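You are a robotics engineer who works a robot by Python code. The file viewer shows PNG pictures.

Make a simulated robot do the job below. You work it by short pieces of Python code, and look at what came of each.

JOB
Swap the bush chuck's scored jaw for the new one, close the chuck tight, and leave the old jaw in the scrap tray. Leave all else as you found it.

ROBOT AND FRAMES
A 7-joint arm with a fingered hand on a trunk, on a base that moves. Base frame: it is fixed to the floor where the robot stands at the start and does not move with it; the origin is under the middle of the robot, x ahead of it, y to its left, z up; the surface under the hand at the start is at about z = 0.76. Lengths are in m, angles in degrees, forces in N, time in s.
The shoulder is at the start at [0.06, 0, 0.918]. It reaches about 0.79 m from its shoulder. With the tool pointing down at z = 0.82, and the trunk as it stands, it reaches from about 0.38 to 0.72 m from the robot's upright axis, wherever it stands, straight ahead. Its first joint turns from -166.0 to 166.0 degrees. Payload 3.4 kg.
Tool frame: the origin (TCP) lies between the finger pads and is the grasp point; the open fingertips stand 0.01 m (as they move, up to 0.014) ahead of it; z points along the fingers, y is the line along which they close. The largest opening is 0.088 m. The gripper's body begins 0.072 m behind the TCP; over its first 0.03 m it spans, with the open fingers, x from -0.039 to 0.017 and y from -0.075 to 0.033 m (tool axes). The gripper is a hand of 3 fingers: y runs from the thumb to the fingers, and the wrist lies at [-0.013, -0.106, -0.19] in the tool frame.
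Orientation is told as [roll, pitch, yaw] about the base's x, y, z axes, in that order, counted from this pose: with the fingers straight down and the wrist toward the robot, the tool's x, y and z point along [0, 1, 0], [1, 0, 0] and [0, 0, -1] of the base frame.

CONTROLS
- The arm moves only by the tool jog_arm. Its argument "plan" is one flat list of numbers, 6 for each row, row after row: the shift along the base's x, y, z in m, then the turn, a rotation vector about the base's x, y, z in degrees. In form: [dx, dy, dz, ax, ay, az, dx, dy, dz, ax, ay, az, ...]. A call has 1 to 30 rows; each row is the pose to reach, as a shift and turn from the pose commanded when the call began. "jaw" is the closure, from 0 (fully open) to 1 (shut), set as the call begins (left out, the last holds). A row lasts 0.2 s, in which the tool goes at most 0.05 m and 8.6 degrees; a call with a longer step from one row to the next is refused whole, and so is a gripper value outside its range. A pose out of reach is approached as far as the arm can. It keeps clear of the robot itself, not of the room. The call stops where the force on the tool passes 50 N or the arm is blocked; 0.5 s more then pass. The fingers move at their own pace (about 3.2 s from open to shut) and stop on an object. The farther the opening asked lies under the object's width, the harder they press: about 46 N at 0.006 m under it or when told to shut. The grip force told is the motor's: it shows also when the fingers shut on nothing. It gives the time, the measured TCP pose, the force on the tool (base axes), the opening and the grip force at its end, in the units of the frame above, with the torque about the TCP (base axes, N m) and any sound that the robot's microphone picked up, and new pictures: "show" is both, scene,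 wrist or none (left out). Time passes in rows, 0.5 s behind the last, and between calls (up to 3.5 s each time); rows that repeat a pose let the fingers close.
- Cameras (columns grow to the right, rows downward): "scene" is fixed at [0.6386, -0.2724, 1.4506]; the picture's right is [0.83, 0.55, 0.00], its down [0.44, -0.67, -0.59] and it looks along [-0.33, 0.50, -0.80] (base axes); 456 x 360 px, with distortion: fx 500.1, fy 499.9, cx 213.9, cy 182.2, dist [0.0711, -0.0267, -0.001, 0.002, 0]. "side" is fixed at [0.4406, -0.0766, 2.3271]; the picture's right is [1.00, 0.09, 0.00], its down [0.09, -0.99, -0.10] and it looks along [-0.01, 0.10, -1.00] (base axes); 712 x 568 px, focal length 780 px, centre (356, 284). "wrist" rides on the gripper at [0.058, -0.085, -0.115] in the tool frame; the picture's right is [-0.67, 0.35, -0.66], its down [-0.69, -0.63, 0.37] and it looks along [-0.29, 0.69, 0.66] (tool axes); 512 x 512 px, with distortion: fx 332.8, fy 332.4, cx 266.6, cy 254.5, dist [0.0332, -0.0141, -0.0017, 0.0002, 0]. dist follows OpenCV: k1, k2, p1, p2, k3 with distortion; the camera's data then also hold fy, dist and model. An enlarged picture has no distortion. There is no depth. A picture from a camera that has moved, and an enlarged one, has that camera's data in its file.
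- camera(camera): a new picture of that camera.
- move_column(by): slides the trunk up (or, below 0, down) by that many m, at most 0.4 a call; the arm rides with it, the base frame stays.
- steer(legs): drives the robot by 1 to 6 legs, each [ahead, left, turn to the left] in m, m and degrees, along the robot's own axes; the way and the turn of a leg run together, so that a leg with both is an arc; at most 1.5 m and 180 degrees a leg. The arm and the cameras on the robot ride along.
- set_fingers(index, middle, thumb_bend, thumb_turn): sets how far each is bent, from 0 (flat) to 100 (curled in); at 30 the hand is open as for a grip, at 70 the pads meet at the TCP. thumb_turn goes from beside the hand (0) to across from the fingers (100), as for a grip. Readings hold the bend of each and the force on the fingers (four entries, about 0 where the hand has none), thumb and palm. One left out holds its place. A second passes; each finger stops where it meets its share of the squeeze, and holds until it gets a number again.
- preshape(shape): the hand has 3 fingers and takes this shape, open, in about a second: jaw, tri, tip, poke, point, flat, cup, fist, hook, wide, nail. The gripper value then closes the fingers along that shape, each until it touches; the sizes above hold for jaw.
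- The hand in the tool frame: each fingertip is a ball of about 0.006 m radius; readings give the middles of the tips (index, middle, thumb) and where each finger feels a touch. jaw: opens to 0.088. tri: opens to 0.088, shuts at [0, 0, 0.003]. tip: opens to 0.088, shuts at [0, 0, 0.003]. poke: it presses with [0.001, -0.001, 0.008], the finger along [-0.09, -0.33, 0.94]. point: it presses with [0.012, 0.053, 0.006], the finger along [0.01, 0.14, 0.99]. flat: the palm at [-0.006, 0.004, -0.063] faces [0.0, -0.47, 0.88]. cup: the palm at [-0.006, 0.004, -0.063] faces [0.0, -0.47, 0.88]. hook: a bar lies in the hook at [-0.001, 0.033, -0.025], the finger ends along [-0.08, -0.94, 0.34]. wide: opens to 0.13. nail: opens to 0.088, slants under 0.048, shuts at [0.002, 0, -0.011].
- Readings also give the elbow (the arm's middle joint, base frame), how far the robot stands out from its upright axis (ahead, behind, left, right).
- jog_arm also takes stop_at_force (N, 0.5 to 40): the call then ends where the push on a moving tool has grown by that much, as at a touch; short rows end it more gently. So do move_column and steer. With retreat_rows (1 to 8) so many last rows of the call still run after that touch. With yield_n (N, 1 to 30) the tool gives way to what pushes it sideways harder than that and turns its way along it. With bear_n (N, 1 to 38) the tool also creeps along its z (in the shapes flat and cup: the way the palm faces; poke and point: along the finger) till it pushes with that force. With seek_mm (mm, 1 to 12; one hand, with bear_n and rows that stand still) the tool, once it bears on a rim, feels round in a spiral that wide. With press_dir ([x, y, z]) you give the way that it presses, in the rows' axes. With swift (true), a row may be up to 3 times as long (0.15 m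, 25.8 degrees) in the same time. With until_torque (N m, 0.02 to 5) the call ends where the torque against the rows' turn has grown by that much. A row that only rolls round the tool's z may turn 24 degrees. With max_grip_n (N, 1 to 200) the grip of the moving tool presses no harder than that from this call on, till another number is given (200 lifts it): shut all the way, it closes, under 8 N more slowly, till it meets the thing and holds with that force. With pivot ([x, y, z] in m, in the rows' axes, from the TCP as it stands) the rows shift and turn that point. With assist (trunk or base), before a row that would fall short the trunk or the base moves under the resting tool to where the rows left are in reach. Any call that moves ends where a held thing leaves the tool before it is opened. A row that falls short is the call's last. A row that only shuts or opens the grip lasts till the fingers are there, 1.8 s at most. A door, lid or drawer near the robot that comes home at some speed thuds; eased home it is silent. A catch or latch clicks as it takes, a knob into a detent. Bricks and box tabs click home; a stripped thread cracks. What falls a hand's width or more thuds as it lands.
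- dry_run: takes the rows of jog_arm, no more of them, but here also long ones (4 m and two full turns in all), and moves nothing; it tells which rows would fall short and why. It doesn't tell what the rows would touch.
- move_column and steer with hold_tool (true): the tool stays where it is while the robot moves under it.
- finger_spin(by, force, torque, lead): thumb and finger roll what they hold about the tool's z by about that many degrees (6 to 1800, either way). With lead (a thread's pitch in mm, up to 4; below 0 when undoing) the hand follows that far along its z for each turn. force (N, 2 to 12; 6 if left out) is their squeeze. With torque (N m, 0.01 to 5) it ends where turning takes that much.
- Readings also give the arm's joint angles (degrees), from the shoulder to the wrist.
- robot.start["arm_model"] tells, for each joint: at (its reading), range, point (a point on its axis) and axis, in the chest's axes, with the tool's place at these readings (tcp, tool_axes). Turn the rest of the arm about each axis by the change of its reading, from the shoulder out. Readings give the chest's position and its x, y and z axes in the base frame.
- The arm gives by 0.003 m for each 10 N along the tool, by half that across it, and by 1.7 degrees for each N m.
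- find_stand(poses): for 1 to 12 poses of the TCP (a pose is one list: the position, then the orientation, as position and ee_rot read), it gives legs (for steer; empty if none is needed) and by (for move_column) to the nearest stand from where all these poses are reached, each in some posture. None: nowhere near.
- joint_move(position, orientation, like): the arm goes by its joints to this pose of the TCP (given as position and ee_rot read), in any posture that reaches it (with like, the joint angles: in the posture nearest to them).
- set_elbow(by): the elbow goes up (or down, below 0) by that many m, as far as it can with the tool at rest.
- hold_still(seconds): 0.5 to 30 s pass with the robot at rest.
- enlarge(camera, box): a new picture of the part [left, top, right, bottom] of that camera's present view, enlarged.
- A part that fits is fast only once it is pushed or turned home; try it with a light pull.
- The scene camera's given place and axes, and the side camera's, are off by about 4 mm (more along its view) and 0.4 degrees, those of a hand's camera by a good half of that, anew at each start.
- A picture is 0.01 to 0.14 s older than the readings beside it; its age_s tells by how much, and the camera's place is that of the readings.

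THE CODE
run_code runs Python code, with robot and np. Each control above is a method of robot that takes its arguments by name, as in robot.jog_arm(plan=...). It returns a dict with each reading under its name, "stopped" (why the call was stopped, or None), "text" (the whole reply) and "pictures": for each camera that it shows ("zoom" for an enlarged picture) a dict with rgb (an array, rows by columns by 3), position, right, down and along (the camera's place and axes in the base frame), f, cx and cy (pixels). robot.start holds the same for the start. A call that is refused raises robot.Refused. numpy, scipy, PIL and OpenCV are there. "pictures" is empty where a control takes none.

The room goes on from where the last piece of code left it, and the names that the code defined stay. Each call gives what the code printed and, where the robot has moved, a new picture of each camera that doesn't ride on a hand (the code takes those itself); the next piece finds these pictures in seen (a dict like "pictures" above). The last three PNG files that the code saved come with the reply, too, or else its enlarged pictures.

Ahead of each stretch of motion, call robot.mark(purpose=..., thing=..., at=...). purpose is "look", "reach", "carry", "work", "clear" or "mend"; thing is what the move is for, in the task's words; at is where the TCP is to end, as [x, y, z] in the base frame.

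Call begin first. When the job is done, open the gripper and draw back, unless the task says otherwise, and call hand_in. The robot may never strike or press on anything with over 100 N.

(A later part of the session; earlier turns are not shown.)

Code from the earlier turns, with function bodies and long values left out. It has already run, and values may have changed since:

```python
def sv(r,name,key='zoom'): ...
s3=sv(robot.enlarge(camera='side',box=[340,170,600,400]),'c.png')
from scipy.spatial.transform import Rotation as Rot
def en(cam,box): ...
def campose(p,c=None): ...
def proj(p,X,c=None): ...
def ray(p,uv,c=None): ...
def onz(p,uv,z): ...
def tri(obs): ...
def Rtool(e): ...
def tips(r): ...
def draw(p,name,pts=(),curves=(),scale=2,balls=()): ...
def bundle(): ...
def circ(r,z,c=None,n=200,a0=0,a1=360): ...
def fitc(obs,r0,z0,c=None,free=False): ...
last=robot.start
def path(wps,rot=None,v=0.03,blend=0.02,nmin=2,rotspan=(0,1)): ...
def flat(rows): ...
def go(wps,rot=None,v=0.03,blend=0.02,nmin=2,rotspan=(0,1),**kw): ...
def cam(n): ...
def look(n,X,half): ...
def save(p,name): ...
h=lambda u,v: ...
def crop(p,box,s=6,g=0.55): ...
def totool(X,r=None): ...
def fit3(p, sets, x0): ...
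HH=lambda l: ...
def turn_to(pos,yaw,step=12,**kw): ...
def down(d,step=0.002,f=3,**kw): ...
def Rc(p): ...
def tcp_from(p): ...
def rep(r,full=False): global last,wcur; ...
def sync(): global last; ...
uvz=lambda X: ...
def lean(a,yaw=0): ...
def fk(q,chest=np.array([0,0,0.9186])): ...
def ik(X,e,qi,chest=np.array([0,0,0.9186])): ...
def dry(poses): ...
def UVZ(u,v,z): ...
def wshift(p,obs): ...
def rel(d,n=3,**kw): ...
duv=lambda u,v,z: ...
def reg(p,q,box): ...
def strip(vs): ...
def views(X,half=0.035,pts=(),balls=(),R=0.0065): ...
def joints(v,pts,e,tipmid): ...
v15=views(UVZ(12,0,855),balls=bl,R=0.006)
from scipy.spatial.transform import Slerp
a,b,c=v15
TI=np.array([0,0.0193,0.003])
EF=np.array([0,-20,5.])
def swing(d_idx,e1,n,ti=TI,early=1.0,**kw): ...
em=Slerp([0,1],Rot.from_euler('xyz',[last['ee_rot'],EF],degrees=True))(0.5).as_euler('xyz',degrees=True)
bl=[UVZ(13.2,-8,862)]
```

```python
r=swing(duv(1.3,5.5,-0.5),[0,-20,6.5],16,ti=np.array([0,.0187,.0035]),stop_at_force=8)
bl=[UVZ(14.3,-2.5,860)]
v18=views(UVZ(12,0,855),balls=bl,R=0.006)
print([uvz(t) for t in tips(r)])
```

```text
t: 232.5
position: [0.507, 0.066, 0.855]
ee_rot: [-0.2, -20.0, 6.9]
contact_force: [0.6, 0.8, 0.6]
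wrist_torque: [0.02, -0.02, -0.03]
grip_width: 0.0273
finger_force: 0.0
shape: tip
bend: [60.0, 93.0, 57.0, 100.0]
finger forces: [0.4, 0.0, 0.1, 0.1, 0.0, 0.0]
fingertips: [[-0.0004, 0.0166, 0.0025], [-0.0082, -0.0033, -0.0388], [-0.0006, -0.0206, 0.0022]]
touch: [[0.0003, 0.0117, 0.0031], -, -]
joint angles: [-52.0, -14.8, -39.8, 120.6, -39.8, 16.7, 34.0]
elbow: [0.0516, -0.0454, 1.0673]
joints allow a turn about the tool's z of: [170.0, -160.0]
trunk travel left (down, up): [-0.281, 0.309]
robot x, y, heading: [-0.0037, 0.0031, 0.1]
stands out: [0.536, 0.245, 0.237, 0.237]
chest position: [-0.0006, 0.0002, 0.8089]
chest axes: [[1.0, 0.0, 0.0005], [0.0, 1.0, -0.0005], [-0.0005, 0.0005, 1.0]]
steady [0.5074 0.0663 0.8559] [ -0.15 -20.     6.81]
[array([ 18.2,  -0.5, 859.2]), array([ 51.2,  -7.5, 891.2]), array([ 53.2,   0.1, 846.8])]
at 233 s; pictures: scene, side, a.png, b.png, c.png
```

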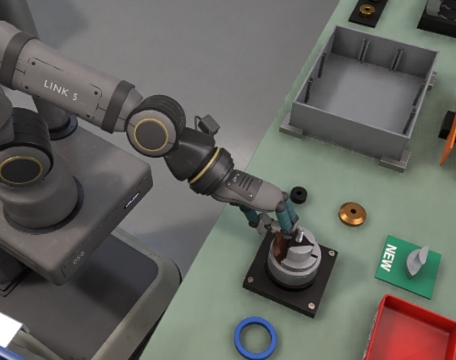

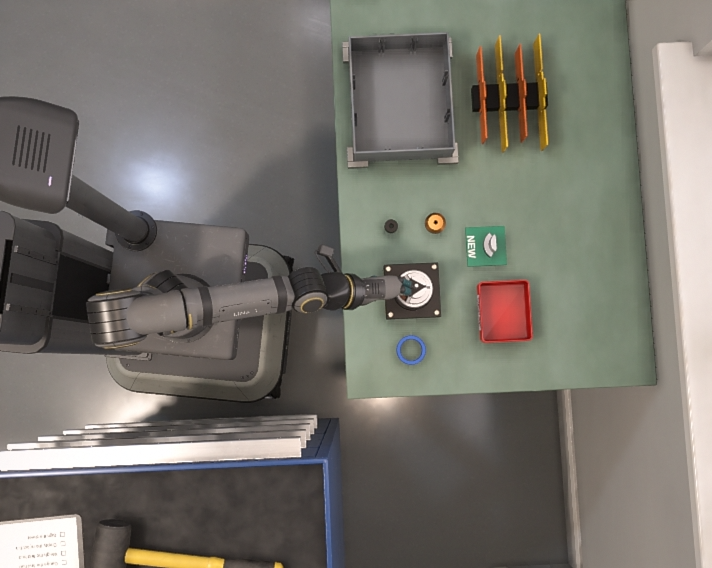

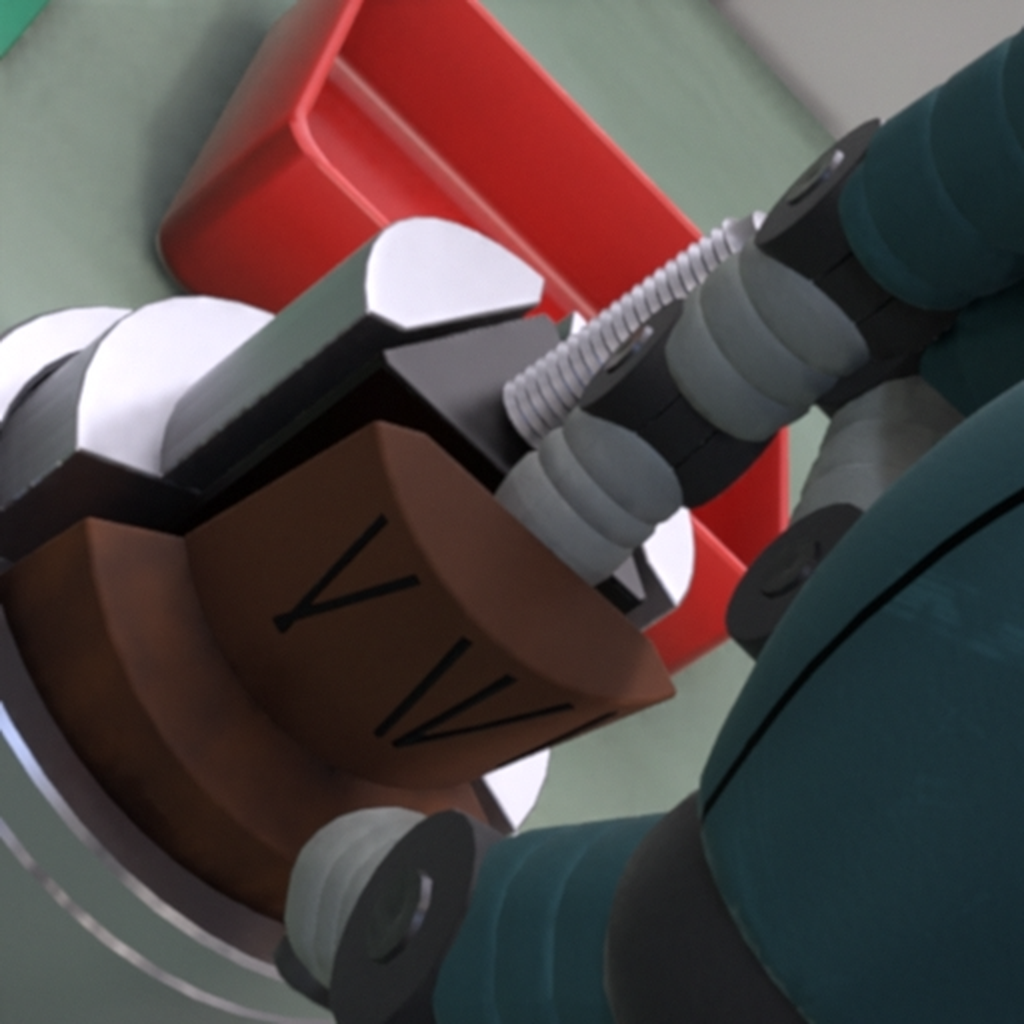

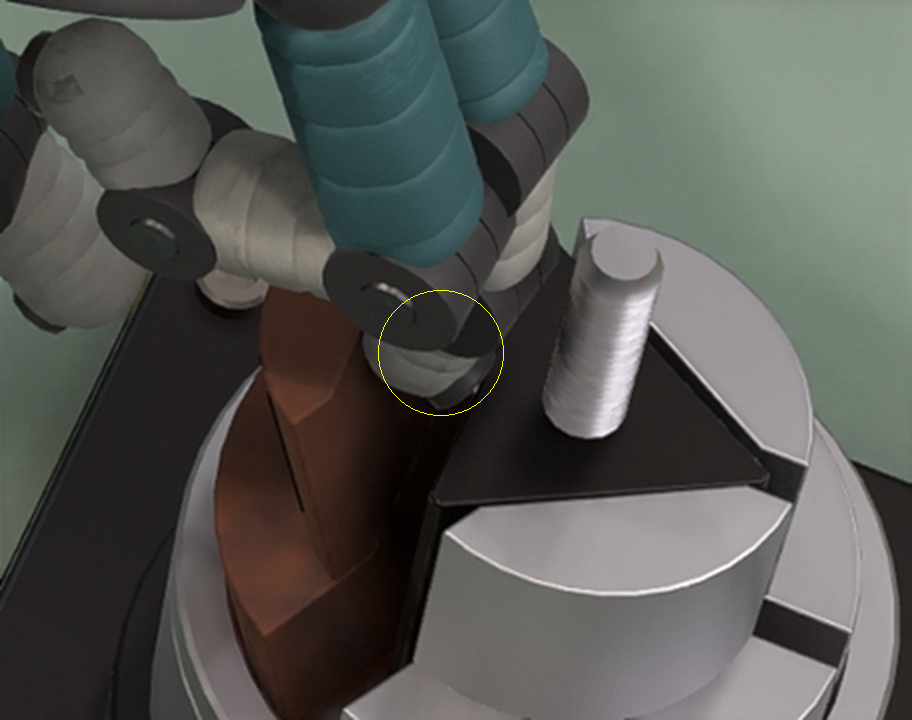

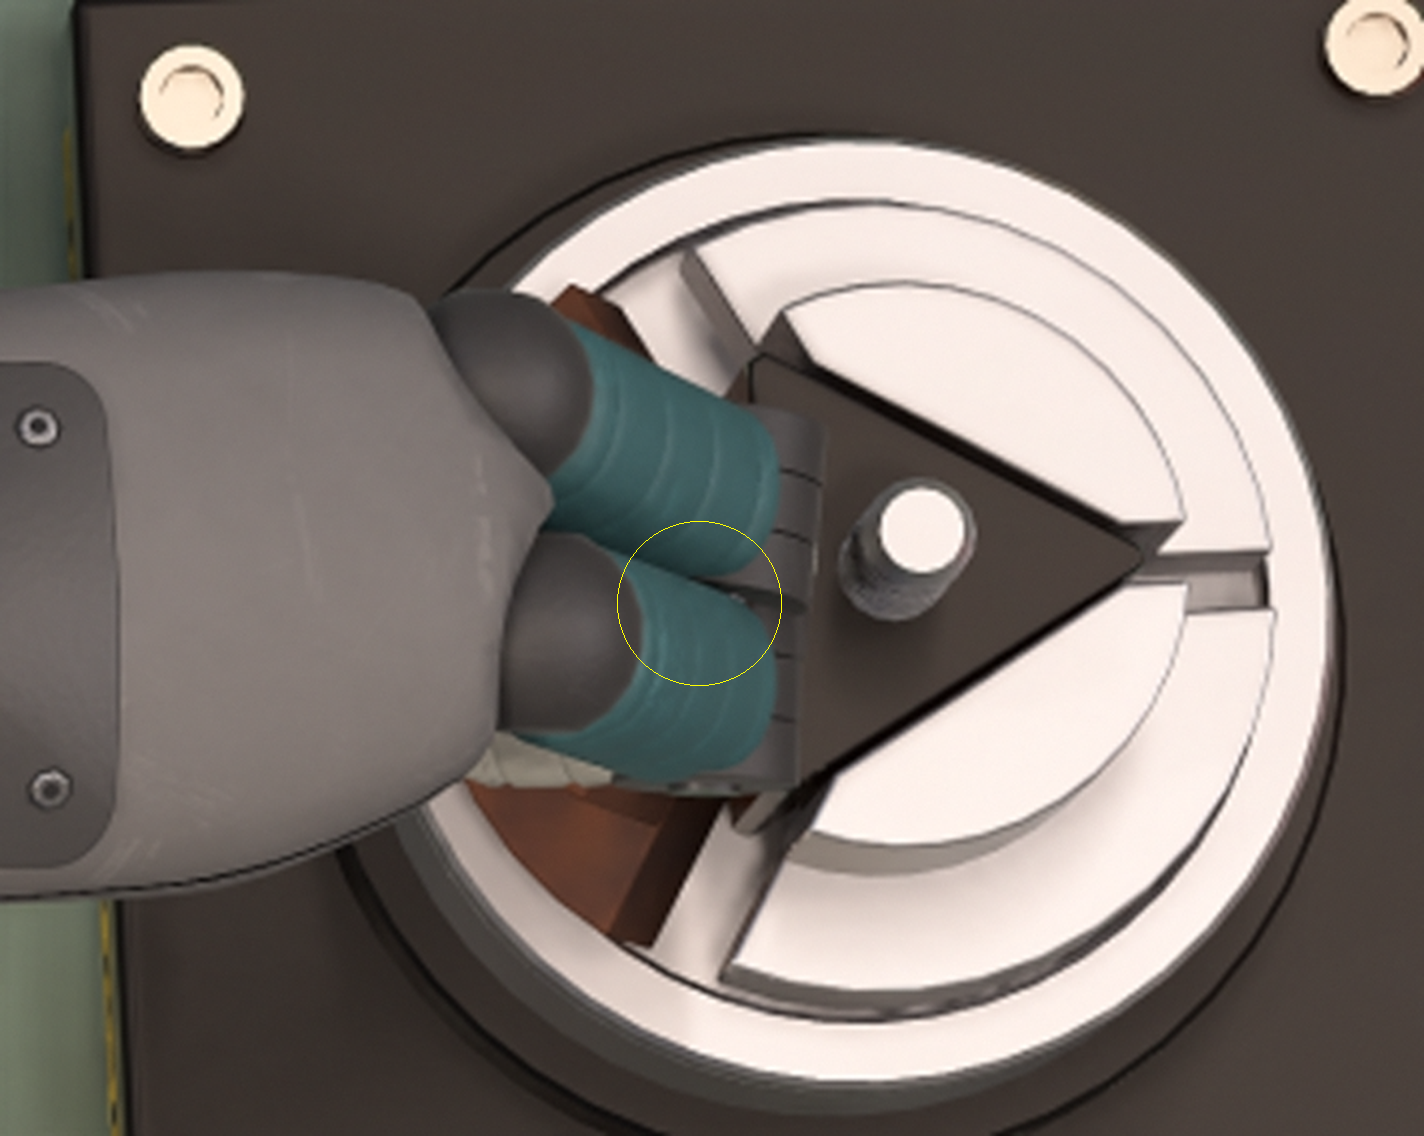

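```python
robot.mark(purpose='reach',thing="the scored jaw",at=[0.5122,0.067,0.855])
d=duv(-4.8,0.3,-0.8)
r=rep(robot.jog_arm(plan=flat([list(d*q)+[0,0,0] for q in (.6,1,1,1,1)]),jaw=1.0,max_grip_n=7),True)
v19=views(UVZ(15,0,850))
print([uvz(t) for t in tips(r)])
```

```text
t: 234.2
position: [0.5101, 0.0677, 0.8565]
ee_rot: [0.0, -20.1, 6.6]
contact_force: [-1.7, -0.8, 0.8]
mean force: [-2.56, -0.95, 0.95]
wrist_torque: [0.06, -0.01, 0.01]
grip_width: 0.0132
finger_force: 6.7
shape: tip
bend: [61.0, 93.0, 72.0, 100.0]
finger forces: [4.3, 0.1, 0.1, 0.0, 1.9, 0.0]
fingertips: [[0.0007, 0.0165, 0.0015], [-0.0081, -0.0034, -0.0394], [-0.0005, -0.0047, 0.0018]]
touch: [[0.002, 0.0153, 0.0051], -, [0.0009, 0.0, 0.0034]]
joint angles: [-52.8, -13.8, -40.6, 119.8, -38.8, 16.5, 33.4]
elbow: [0.0526, -0.0438, 1.0683]
joints allow a turn about the tool's z of: [170.0, 0.0]
trunk travel left (down, up): [-0.281, 0.309]
robot x, y, heading: [-0.0037, 0.0031, 0.1]
stands out: [0.539, 0.245, 0.237, 0.237]
chest position: [-0.0009, 0.0001, 0.809]
chest axes: [[1.0, 0.0, 0.0008], [0.0, 1.0, -0.0004], [-0.0008, 0.0004, 1.0]]
steady [0.5103 0.0675 0.8574] [ -0.03 -20.07   6.55]
[array([ 15.5,   1.3, 861.7]), array([ 48.5,  -6.6, 893.3]), array([ 35.4,   0.7, 854.1])]
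at 234 s; pictures: scene, side, a.png, b.png, c.png
```

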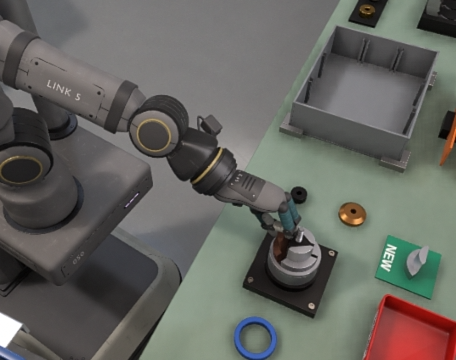

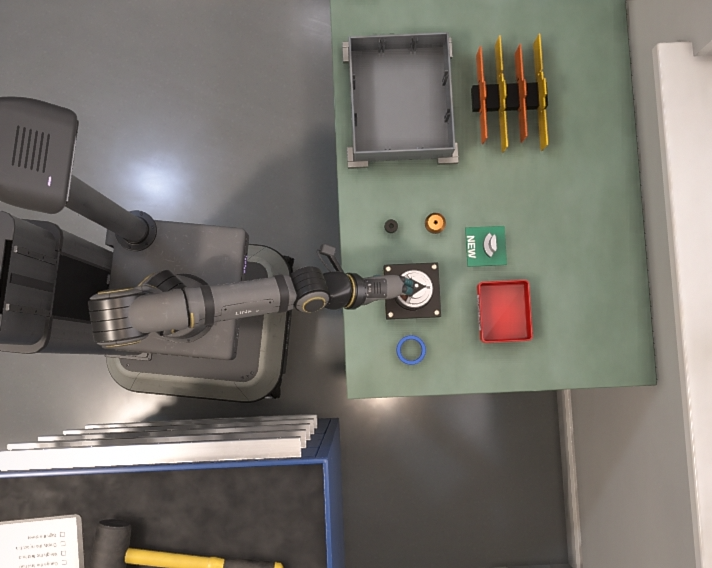

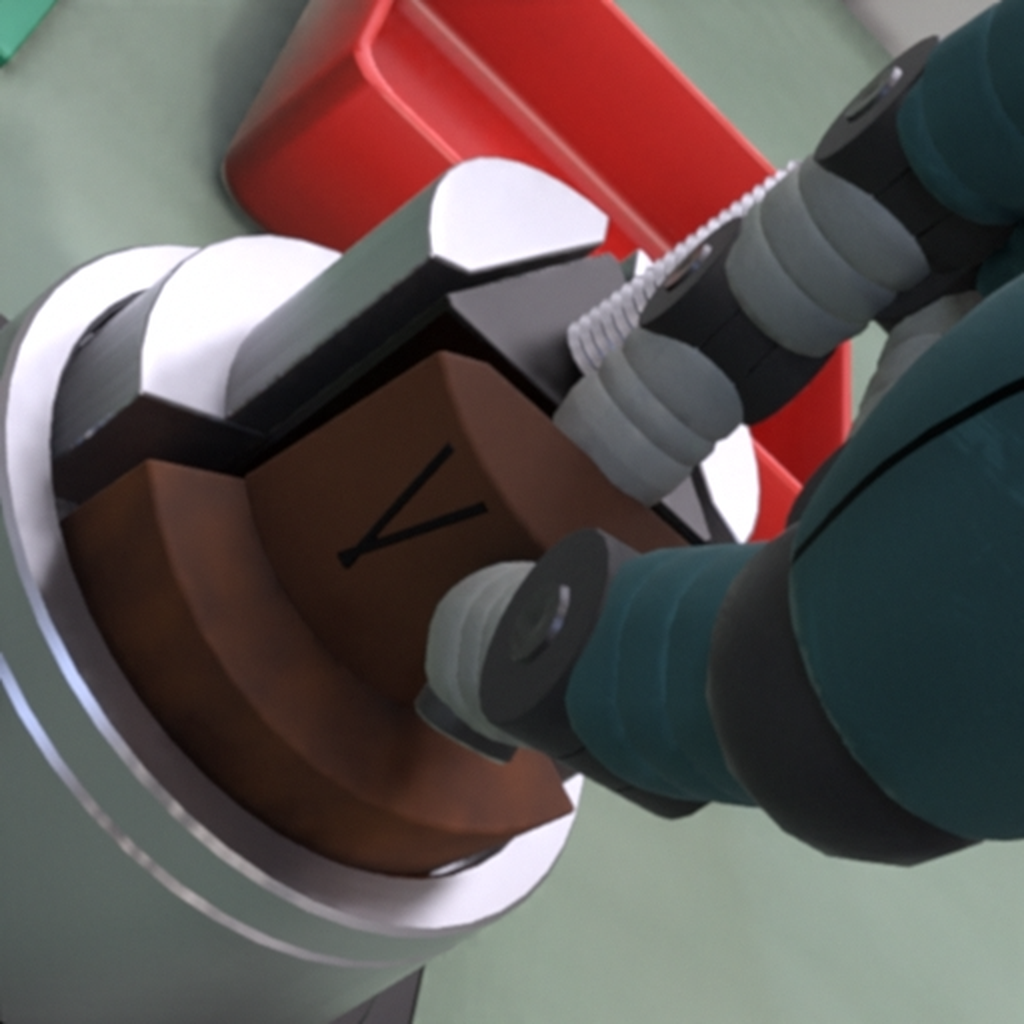

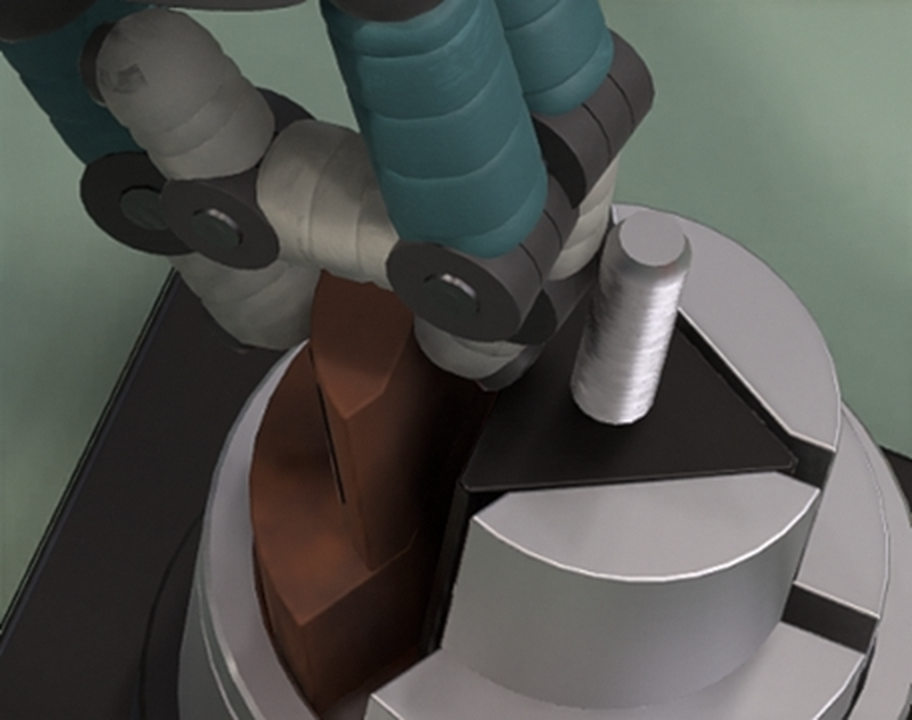

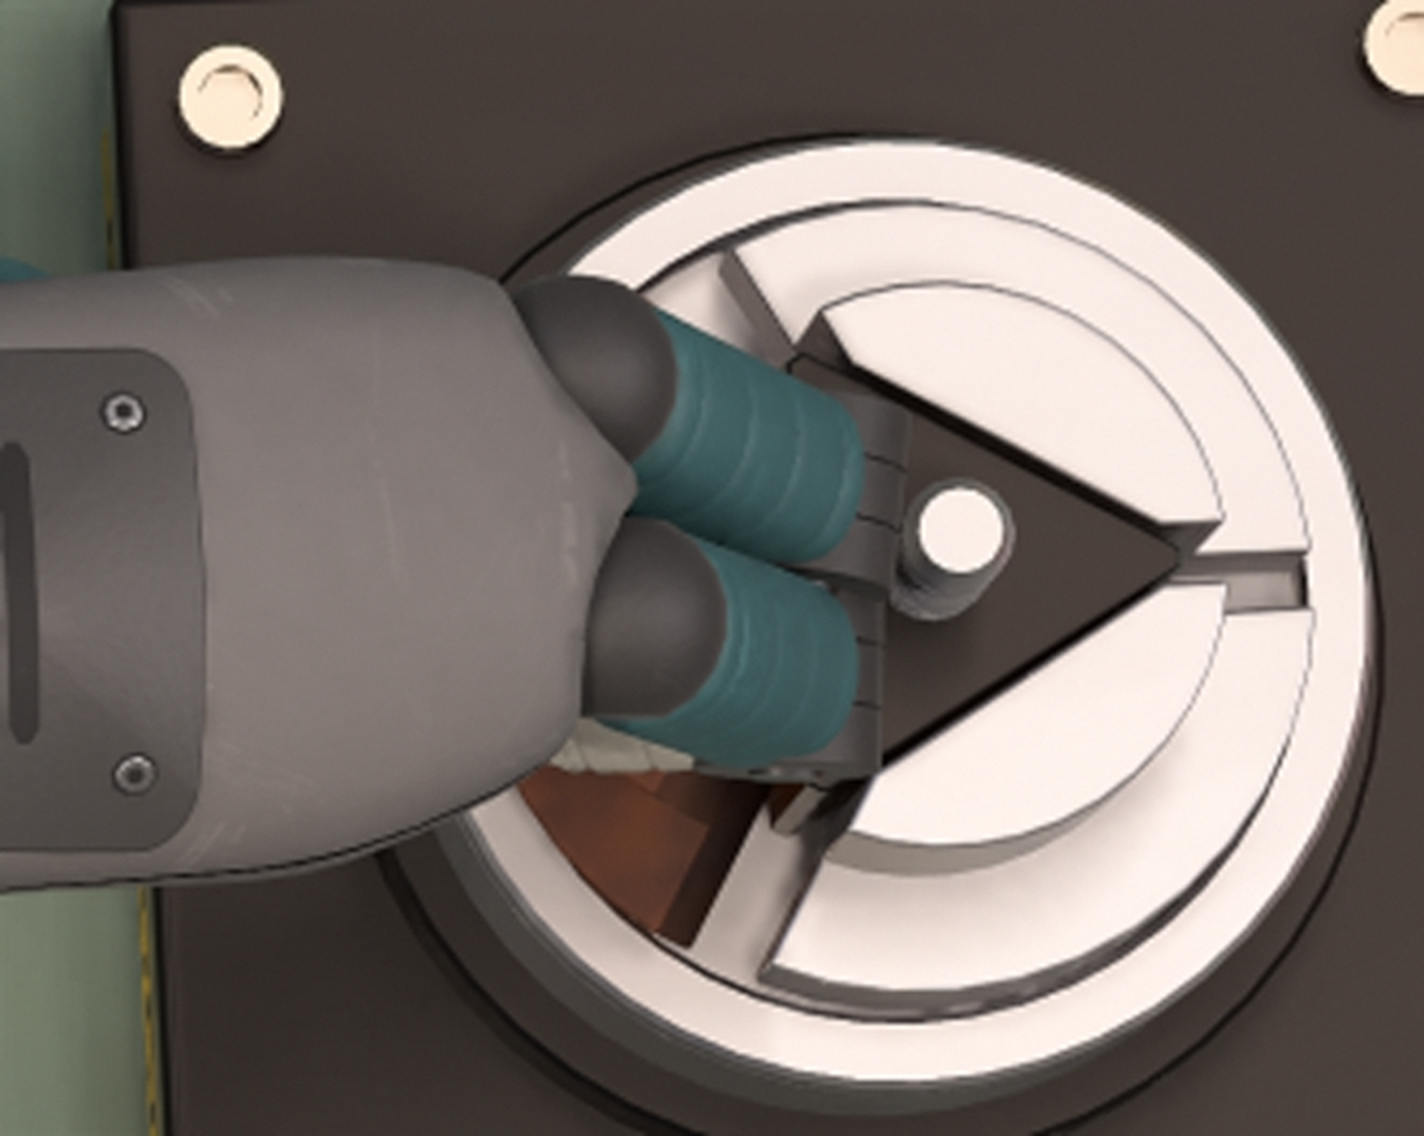

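```python
tr=[(1.5,-.3,0),(3.0,-.6,-1),(4.0,-.8,-2.7),(4.6,-.8,-4.3),(4.8,-.8,-5.5)]
r=rep(robot.jog_arm(plan=flat([list(duv(*t))+[0,0,0] for t in tr]),max_grip_n=2,stop_at_force=8),True)
v20=views(UVZ(15,0,850))
print([uvz(t) for t in tips(r)])
```

```text
t: 235.6
position: [0.5071, 0.0681, 0.8507]
ee_rot: [-0.2, -19.9, 6.7]
contact_force: [0.6, -0.1, 2.0]
wrist_torque: [-0.03, -0.03, 0.03]
grip_width: 0.011
finger_force: 1.9
shape: tip
bend: [60.0, 96.0, 72.0, 100.0]
finger forces: [2.2, 0.0, 0.1, 0.0, 0.7, 0.0]
fingertips: [[-0.0004, 0.0164, 0.0031], [-0.0077, -0.0029, -0.0447], [0.0008, -0.0036, 0.0019]]
touch: [[0.0003, 0.0138, 0.0037], -, [0.0005, 0.0018, 0.0025]]
joint angles: [-51.0, -14.1, -39.2, 121.3, -40.3, 15.5, 35.0]
elbow: [0.0526, -0.0435, 1.066]
joints allow a turn about the tool's z of: [170.0, 0.0]
trunk travel left (down, up): [-0.281, 0.309]
robot x, y, heading: [-0.0037, 0.0031, 0.1]
stands out: [0.535, 0.245, 0.237, 0.237]
chest position: [-0.0006, 0.0002, 0.809]
chest axes: [[1.0, 0.0, 0.0006], [0.0, 1.0, -0.0005], [-0.0006, 0.0005, 1.0]]
steady [0.5072 0.0675 0.8511] [ -0.19 -19.94   6.72]
[array([ 18.2,   0.7, 853.8]), array([ 52.8,  -5.6, 892.2]), array([ 37.3,   2.3, 848.1])]
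at 236 s; pictures: scene, side, a.png, b.png, c.png
```

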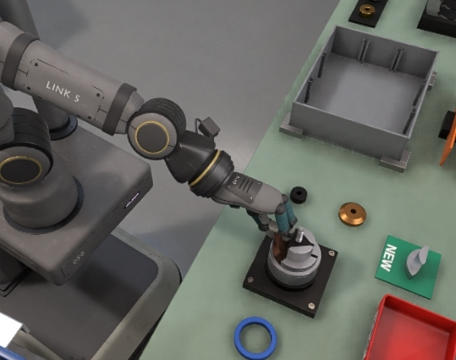

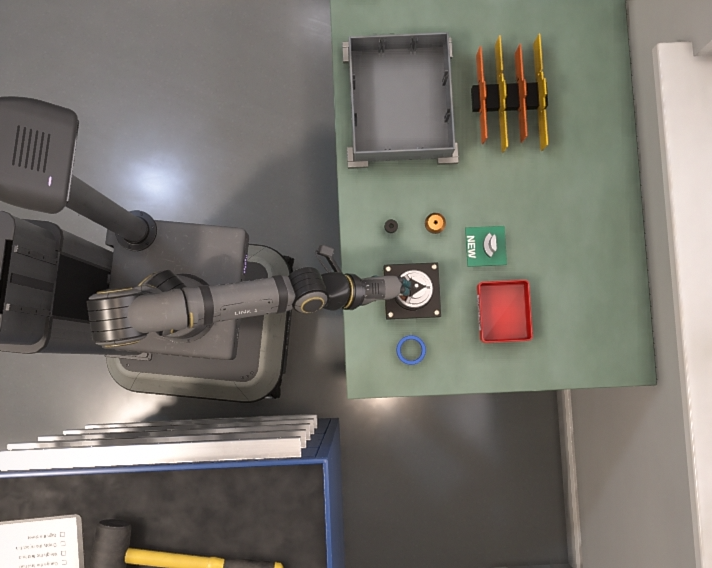

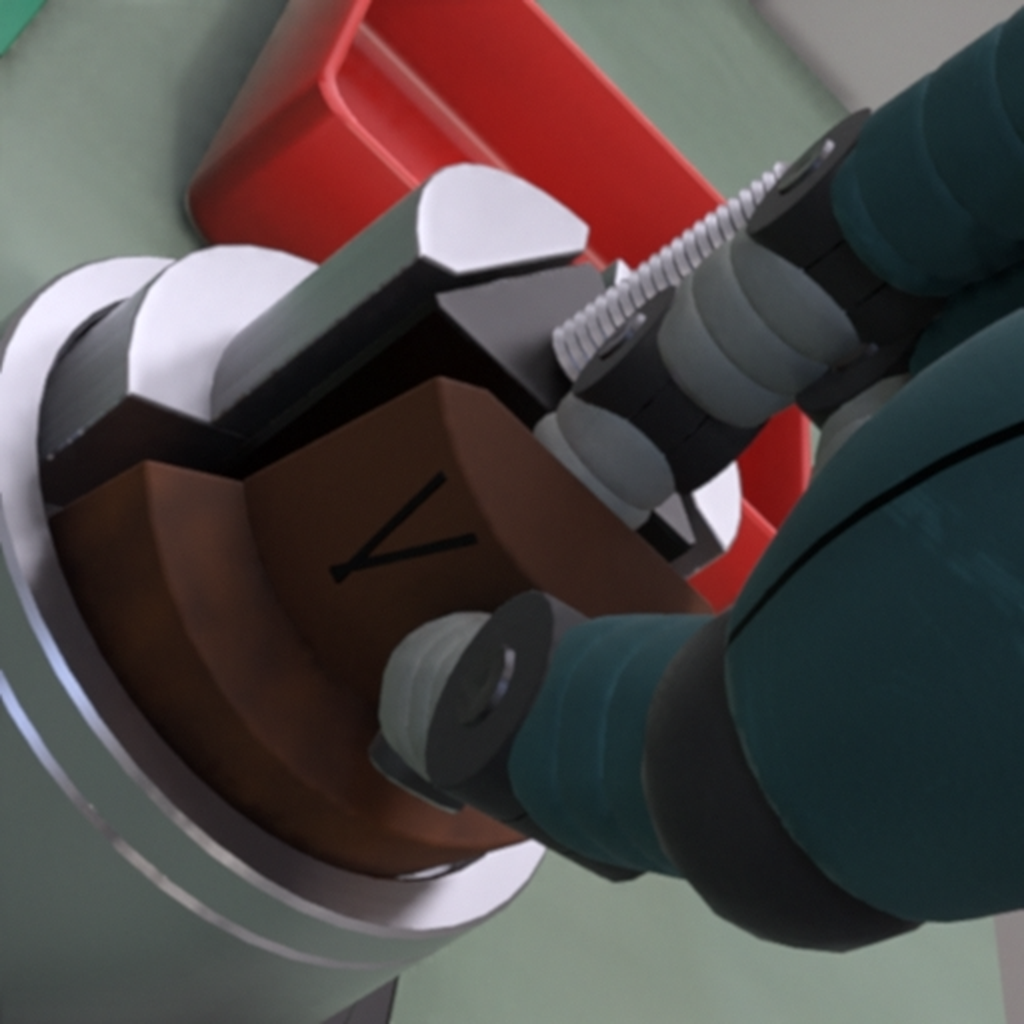

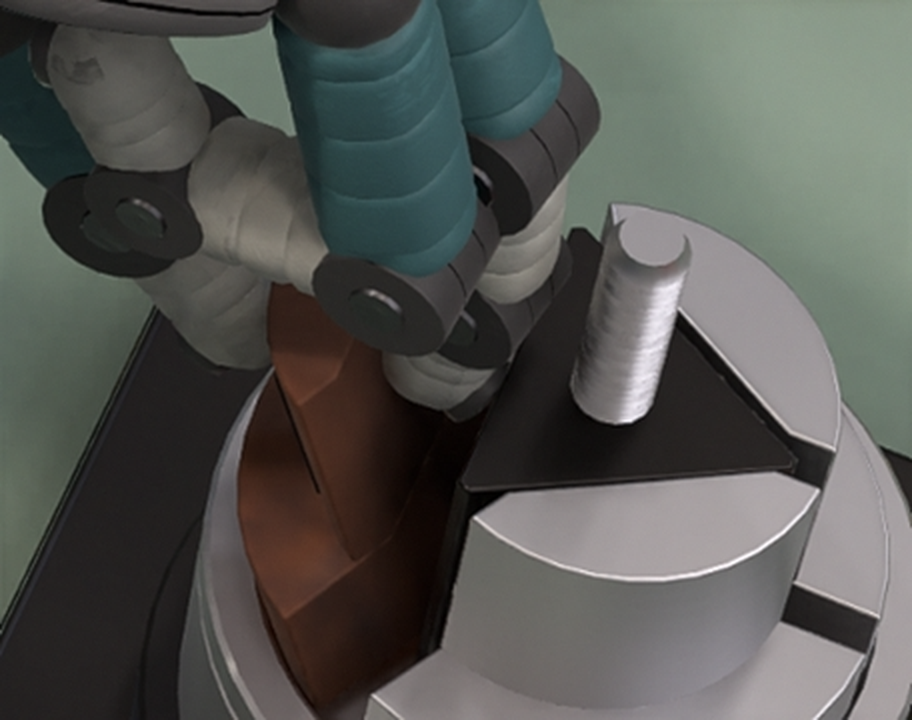

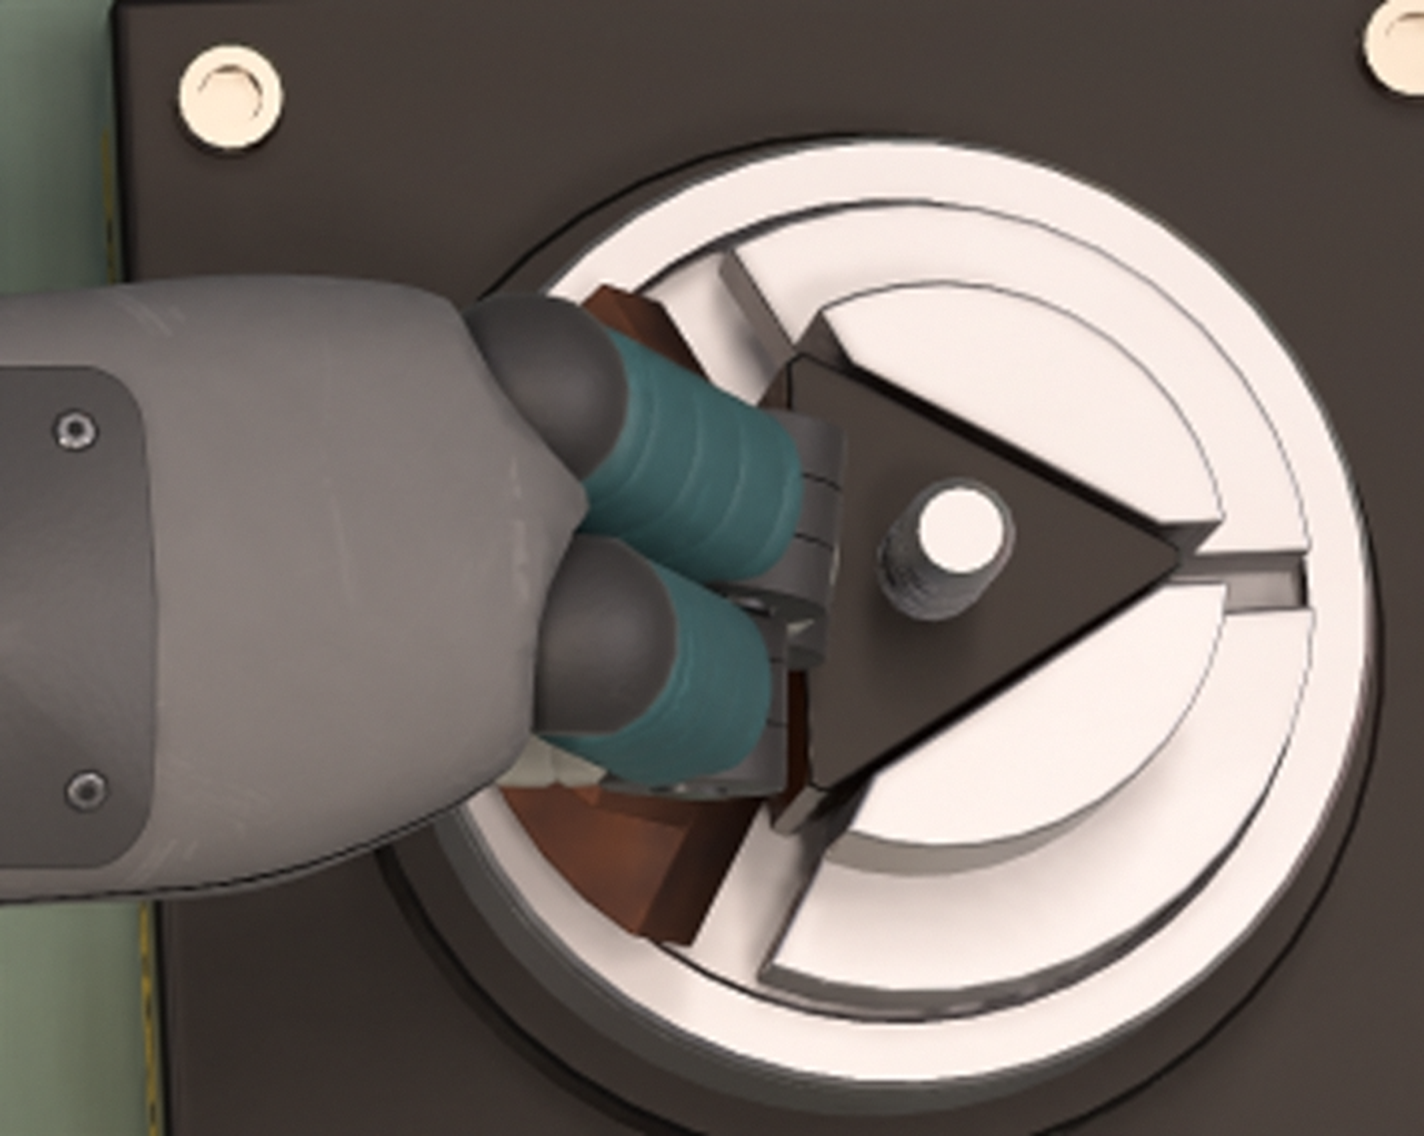

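```python
robot.mark(purpose='carry',thing="the scored jaw, to the scrap tray",at=[0.735,0.045,0.80])
tr=[(0,0,0)]*3+[(.2,0,1),(.6,0,3),(1.4,0,6),(2.2,0,9),(3,0,12)]
r=rep(robot.jog_arm(plan=flat([list(duv(*t))+[0,0,0] for t in tr]),max_grip_n=14,stop_at_force=8),True)
v21=views(UVZ(15,0,855))
tray=look('side',[0.735,0.04,0.78],0.085); 
```

```text
t: 237.7
position: [0.5062, 0.0666, 0.8608]
ee_rot: [-0.1, -20.0, 6.7]
contact_force: [0.3, 0.6, -1.0]
wrist_torque: [-0.01, 0.03, -0.01]
grip_width: 0.0109
finger_force: 14.2
shape: tip
bend: [63.0, 100.0, 70.0, 100.0]
finger forces: [10.6, 0.0, 0.1, 0.0, 11.0, 0.0]
fingertips: [[0.0019, 0.0141, 0.0032], [-0.008, -0.0017, -0.0489], [0.0009, -0.0041, 0.0021]]
touch: [[0.002, 0.0107, 0.0027], -, [0.0014, 0.0006, 0.002]]
joint angles: [-51.9, -15.4, -39.3, 120.2, -39.3, 17.9, 33.4]
elbow: [0.0506, -0.0471, 1.0674]
joints allow a turn about the tool's z of: [170.0, -150.0]
trunk travel left (down, up): [-0.281, 0.309]
robot x, y, heading: [-0.0037, 0.0031, 0.1]
stands out: [0.533, 0.245, 0.237, 0.237]
chest position: [-0.0006, 0.0002, 0.8089]
chest axes: [[1.0, 0.0, 0.0004], [0.0, 1.0, -0.0005], [-0.0004, 0.0005, 1.0]]
steady [0.5058 0.0662 0.8616] [ -0.13 -19.94   6.69]
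at 238 s; pictures: scene, side, a.png, b.png, c.png
```

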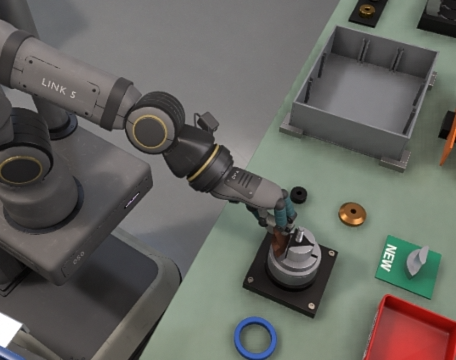

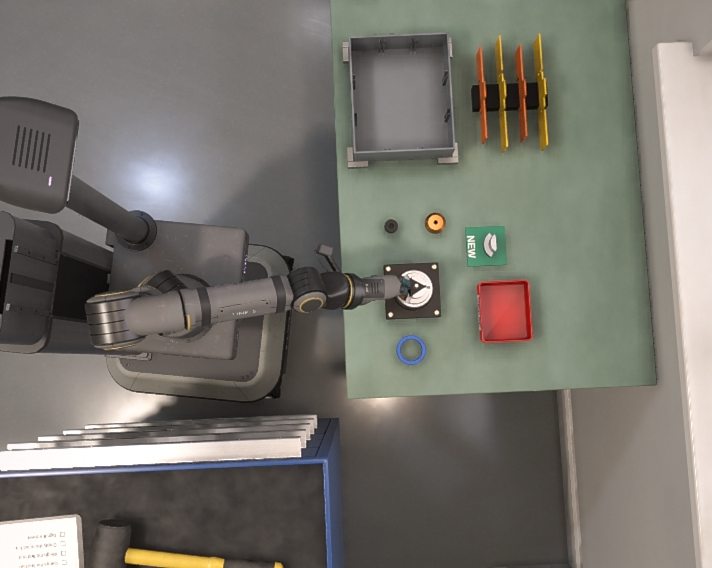

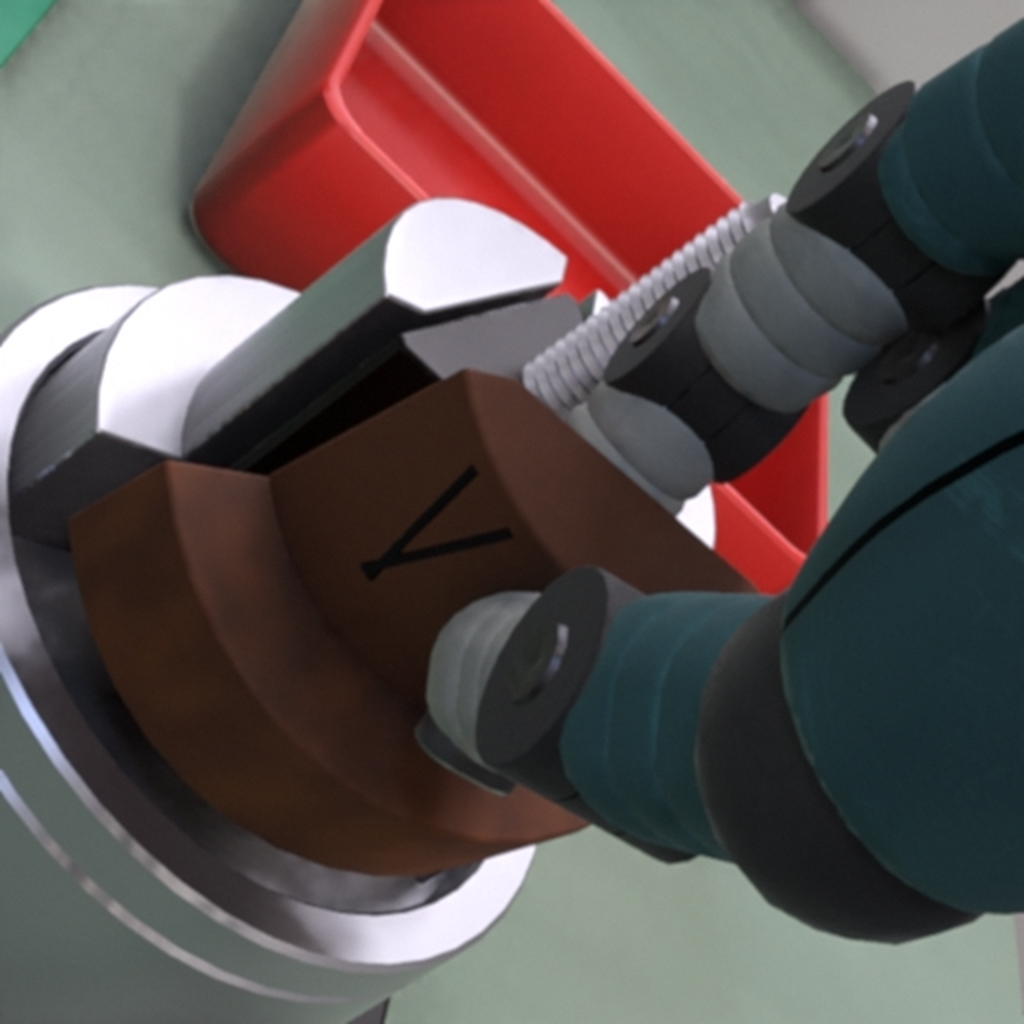

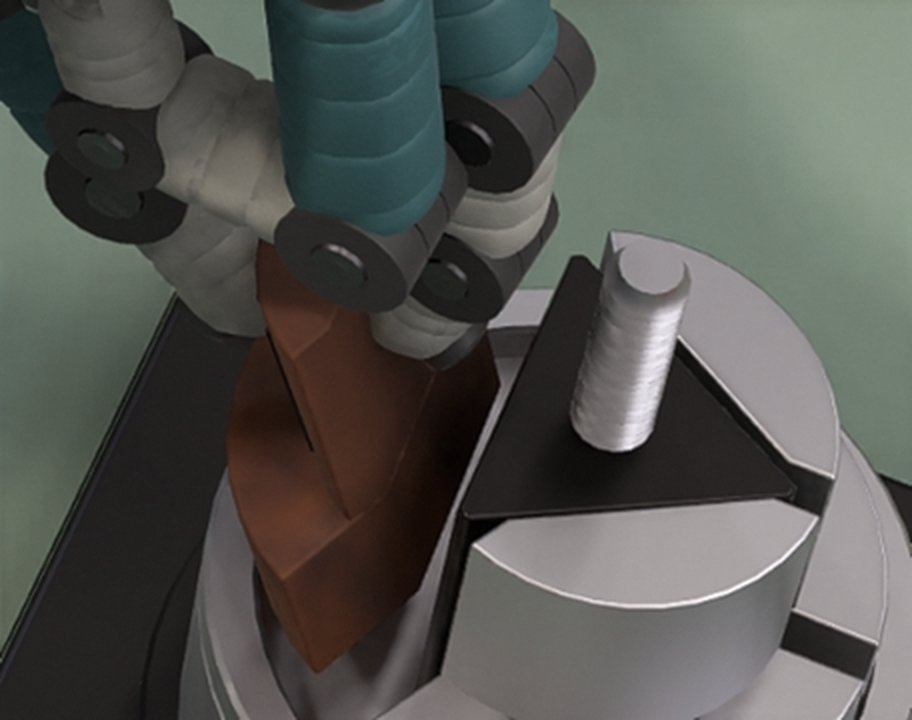

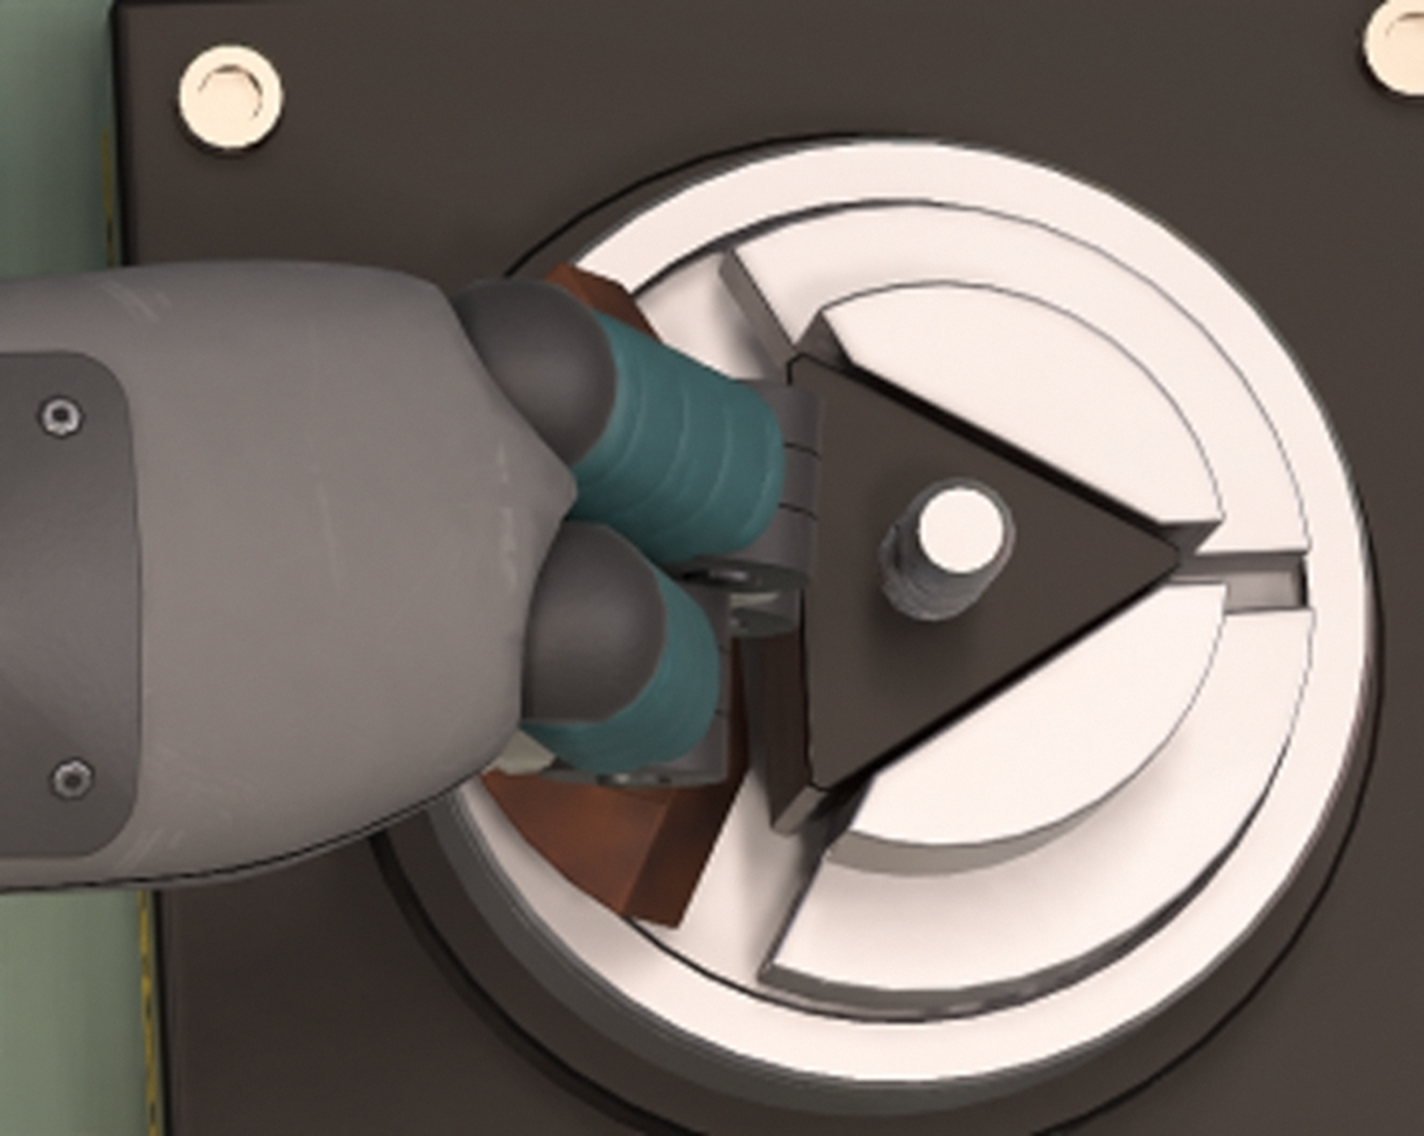

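```python
sct=en('scene',[360,280,456,360]); sct['cam']='scene'; save(sct,'a.png'); save(tray,'b.png')
for uv in [(373,277),(501,271),(511,420),(381,428)]: print(onz(s3,uv,0.795))
dry([([0.495,0.064,0.90],[0,-20,6.7]),([0.52,0.05,0.945],[0,-16,7]),([0.62,0.04,0.935],[0,-12,8]),([0.70,0.04,0.875],[0,-12,8]),([0.718,0.042,0.83],[0,-10,8]),([0.718,0.042,0.80],[0,-7,8]),([0.718,0.042,0.84],[0,-10,8]),([0.692,0.177,0.84],[0,-10,8]),([0.692,0.177,0.803],[0,-6,8])])
```

```text
[0.6663 0.0977 0.795 ]
[0.768  0.1121 0.795 ]
[ 0.7845 -0.0059  0.795 ]
[ 0.6821 -0.0219  0.795 ]
every row is in reach
fingertips at the last pose, as now bent (base frame): [[0.705, 0.181, 0.802], [0.685, 0.168, 0.852], [0.687, 0.177, 0.801]]
at 238 s; pictures: scene, side, a.png, b.png
```

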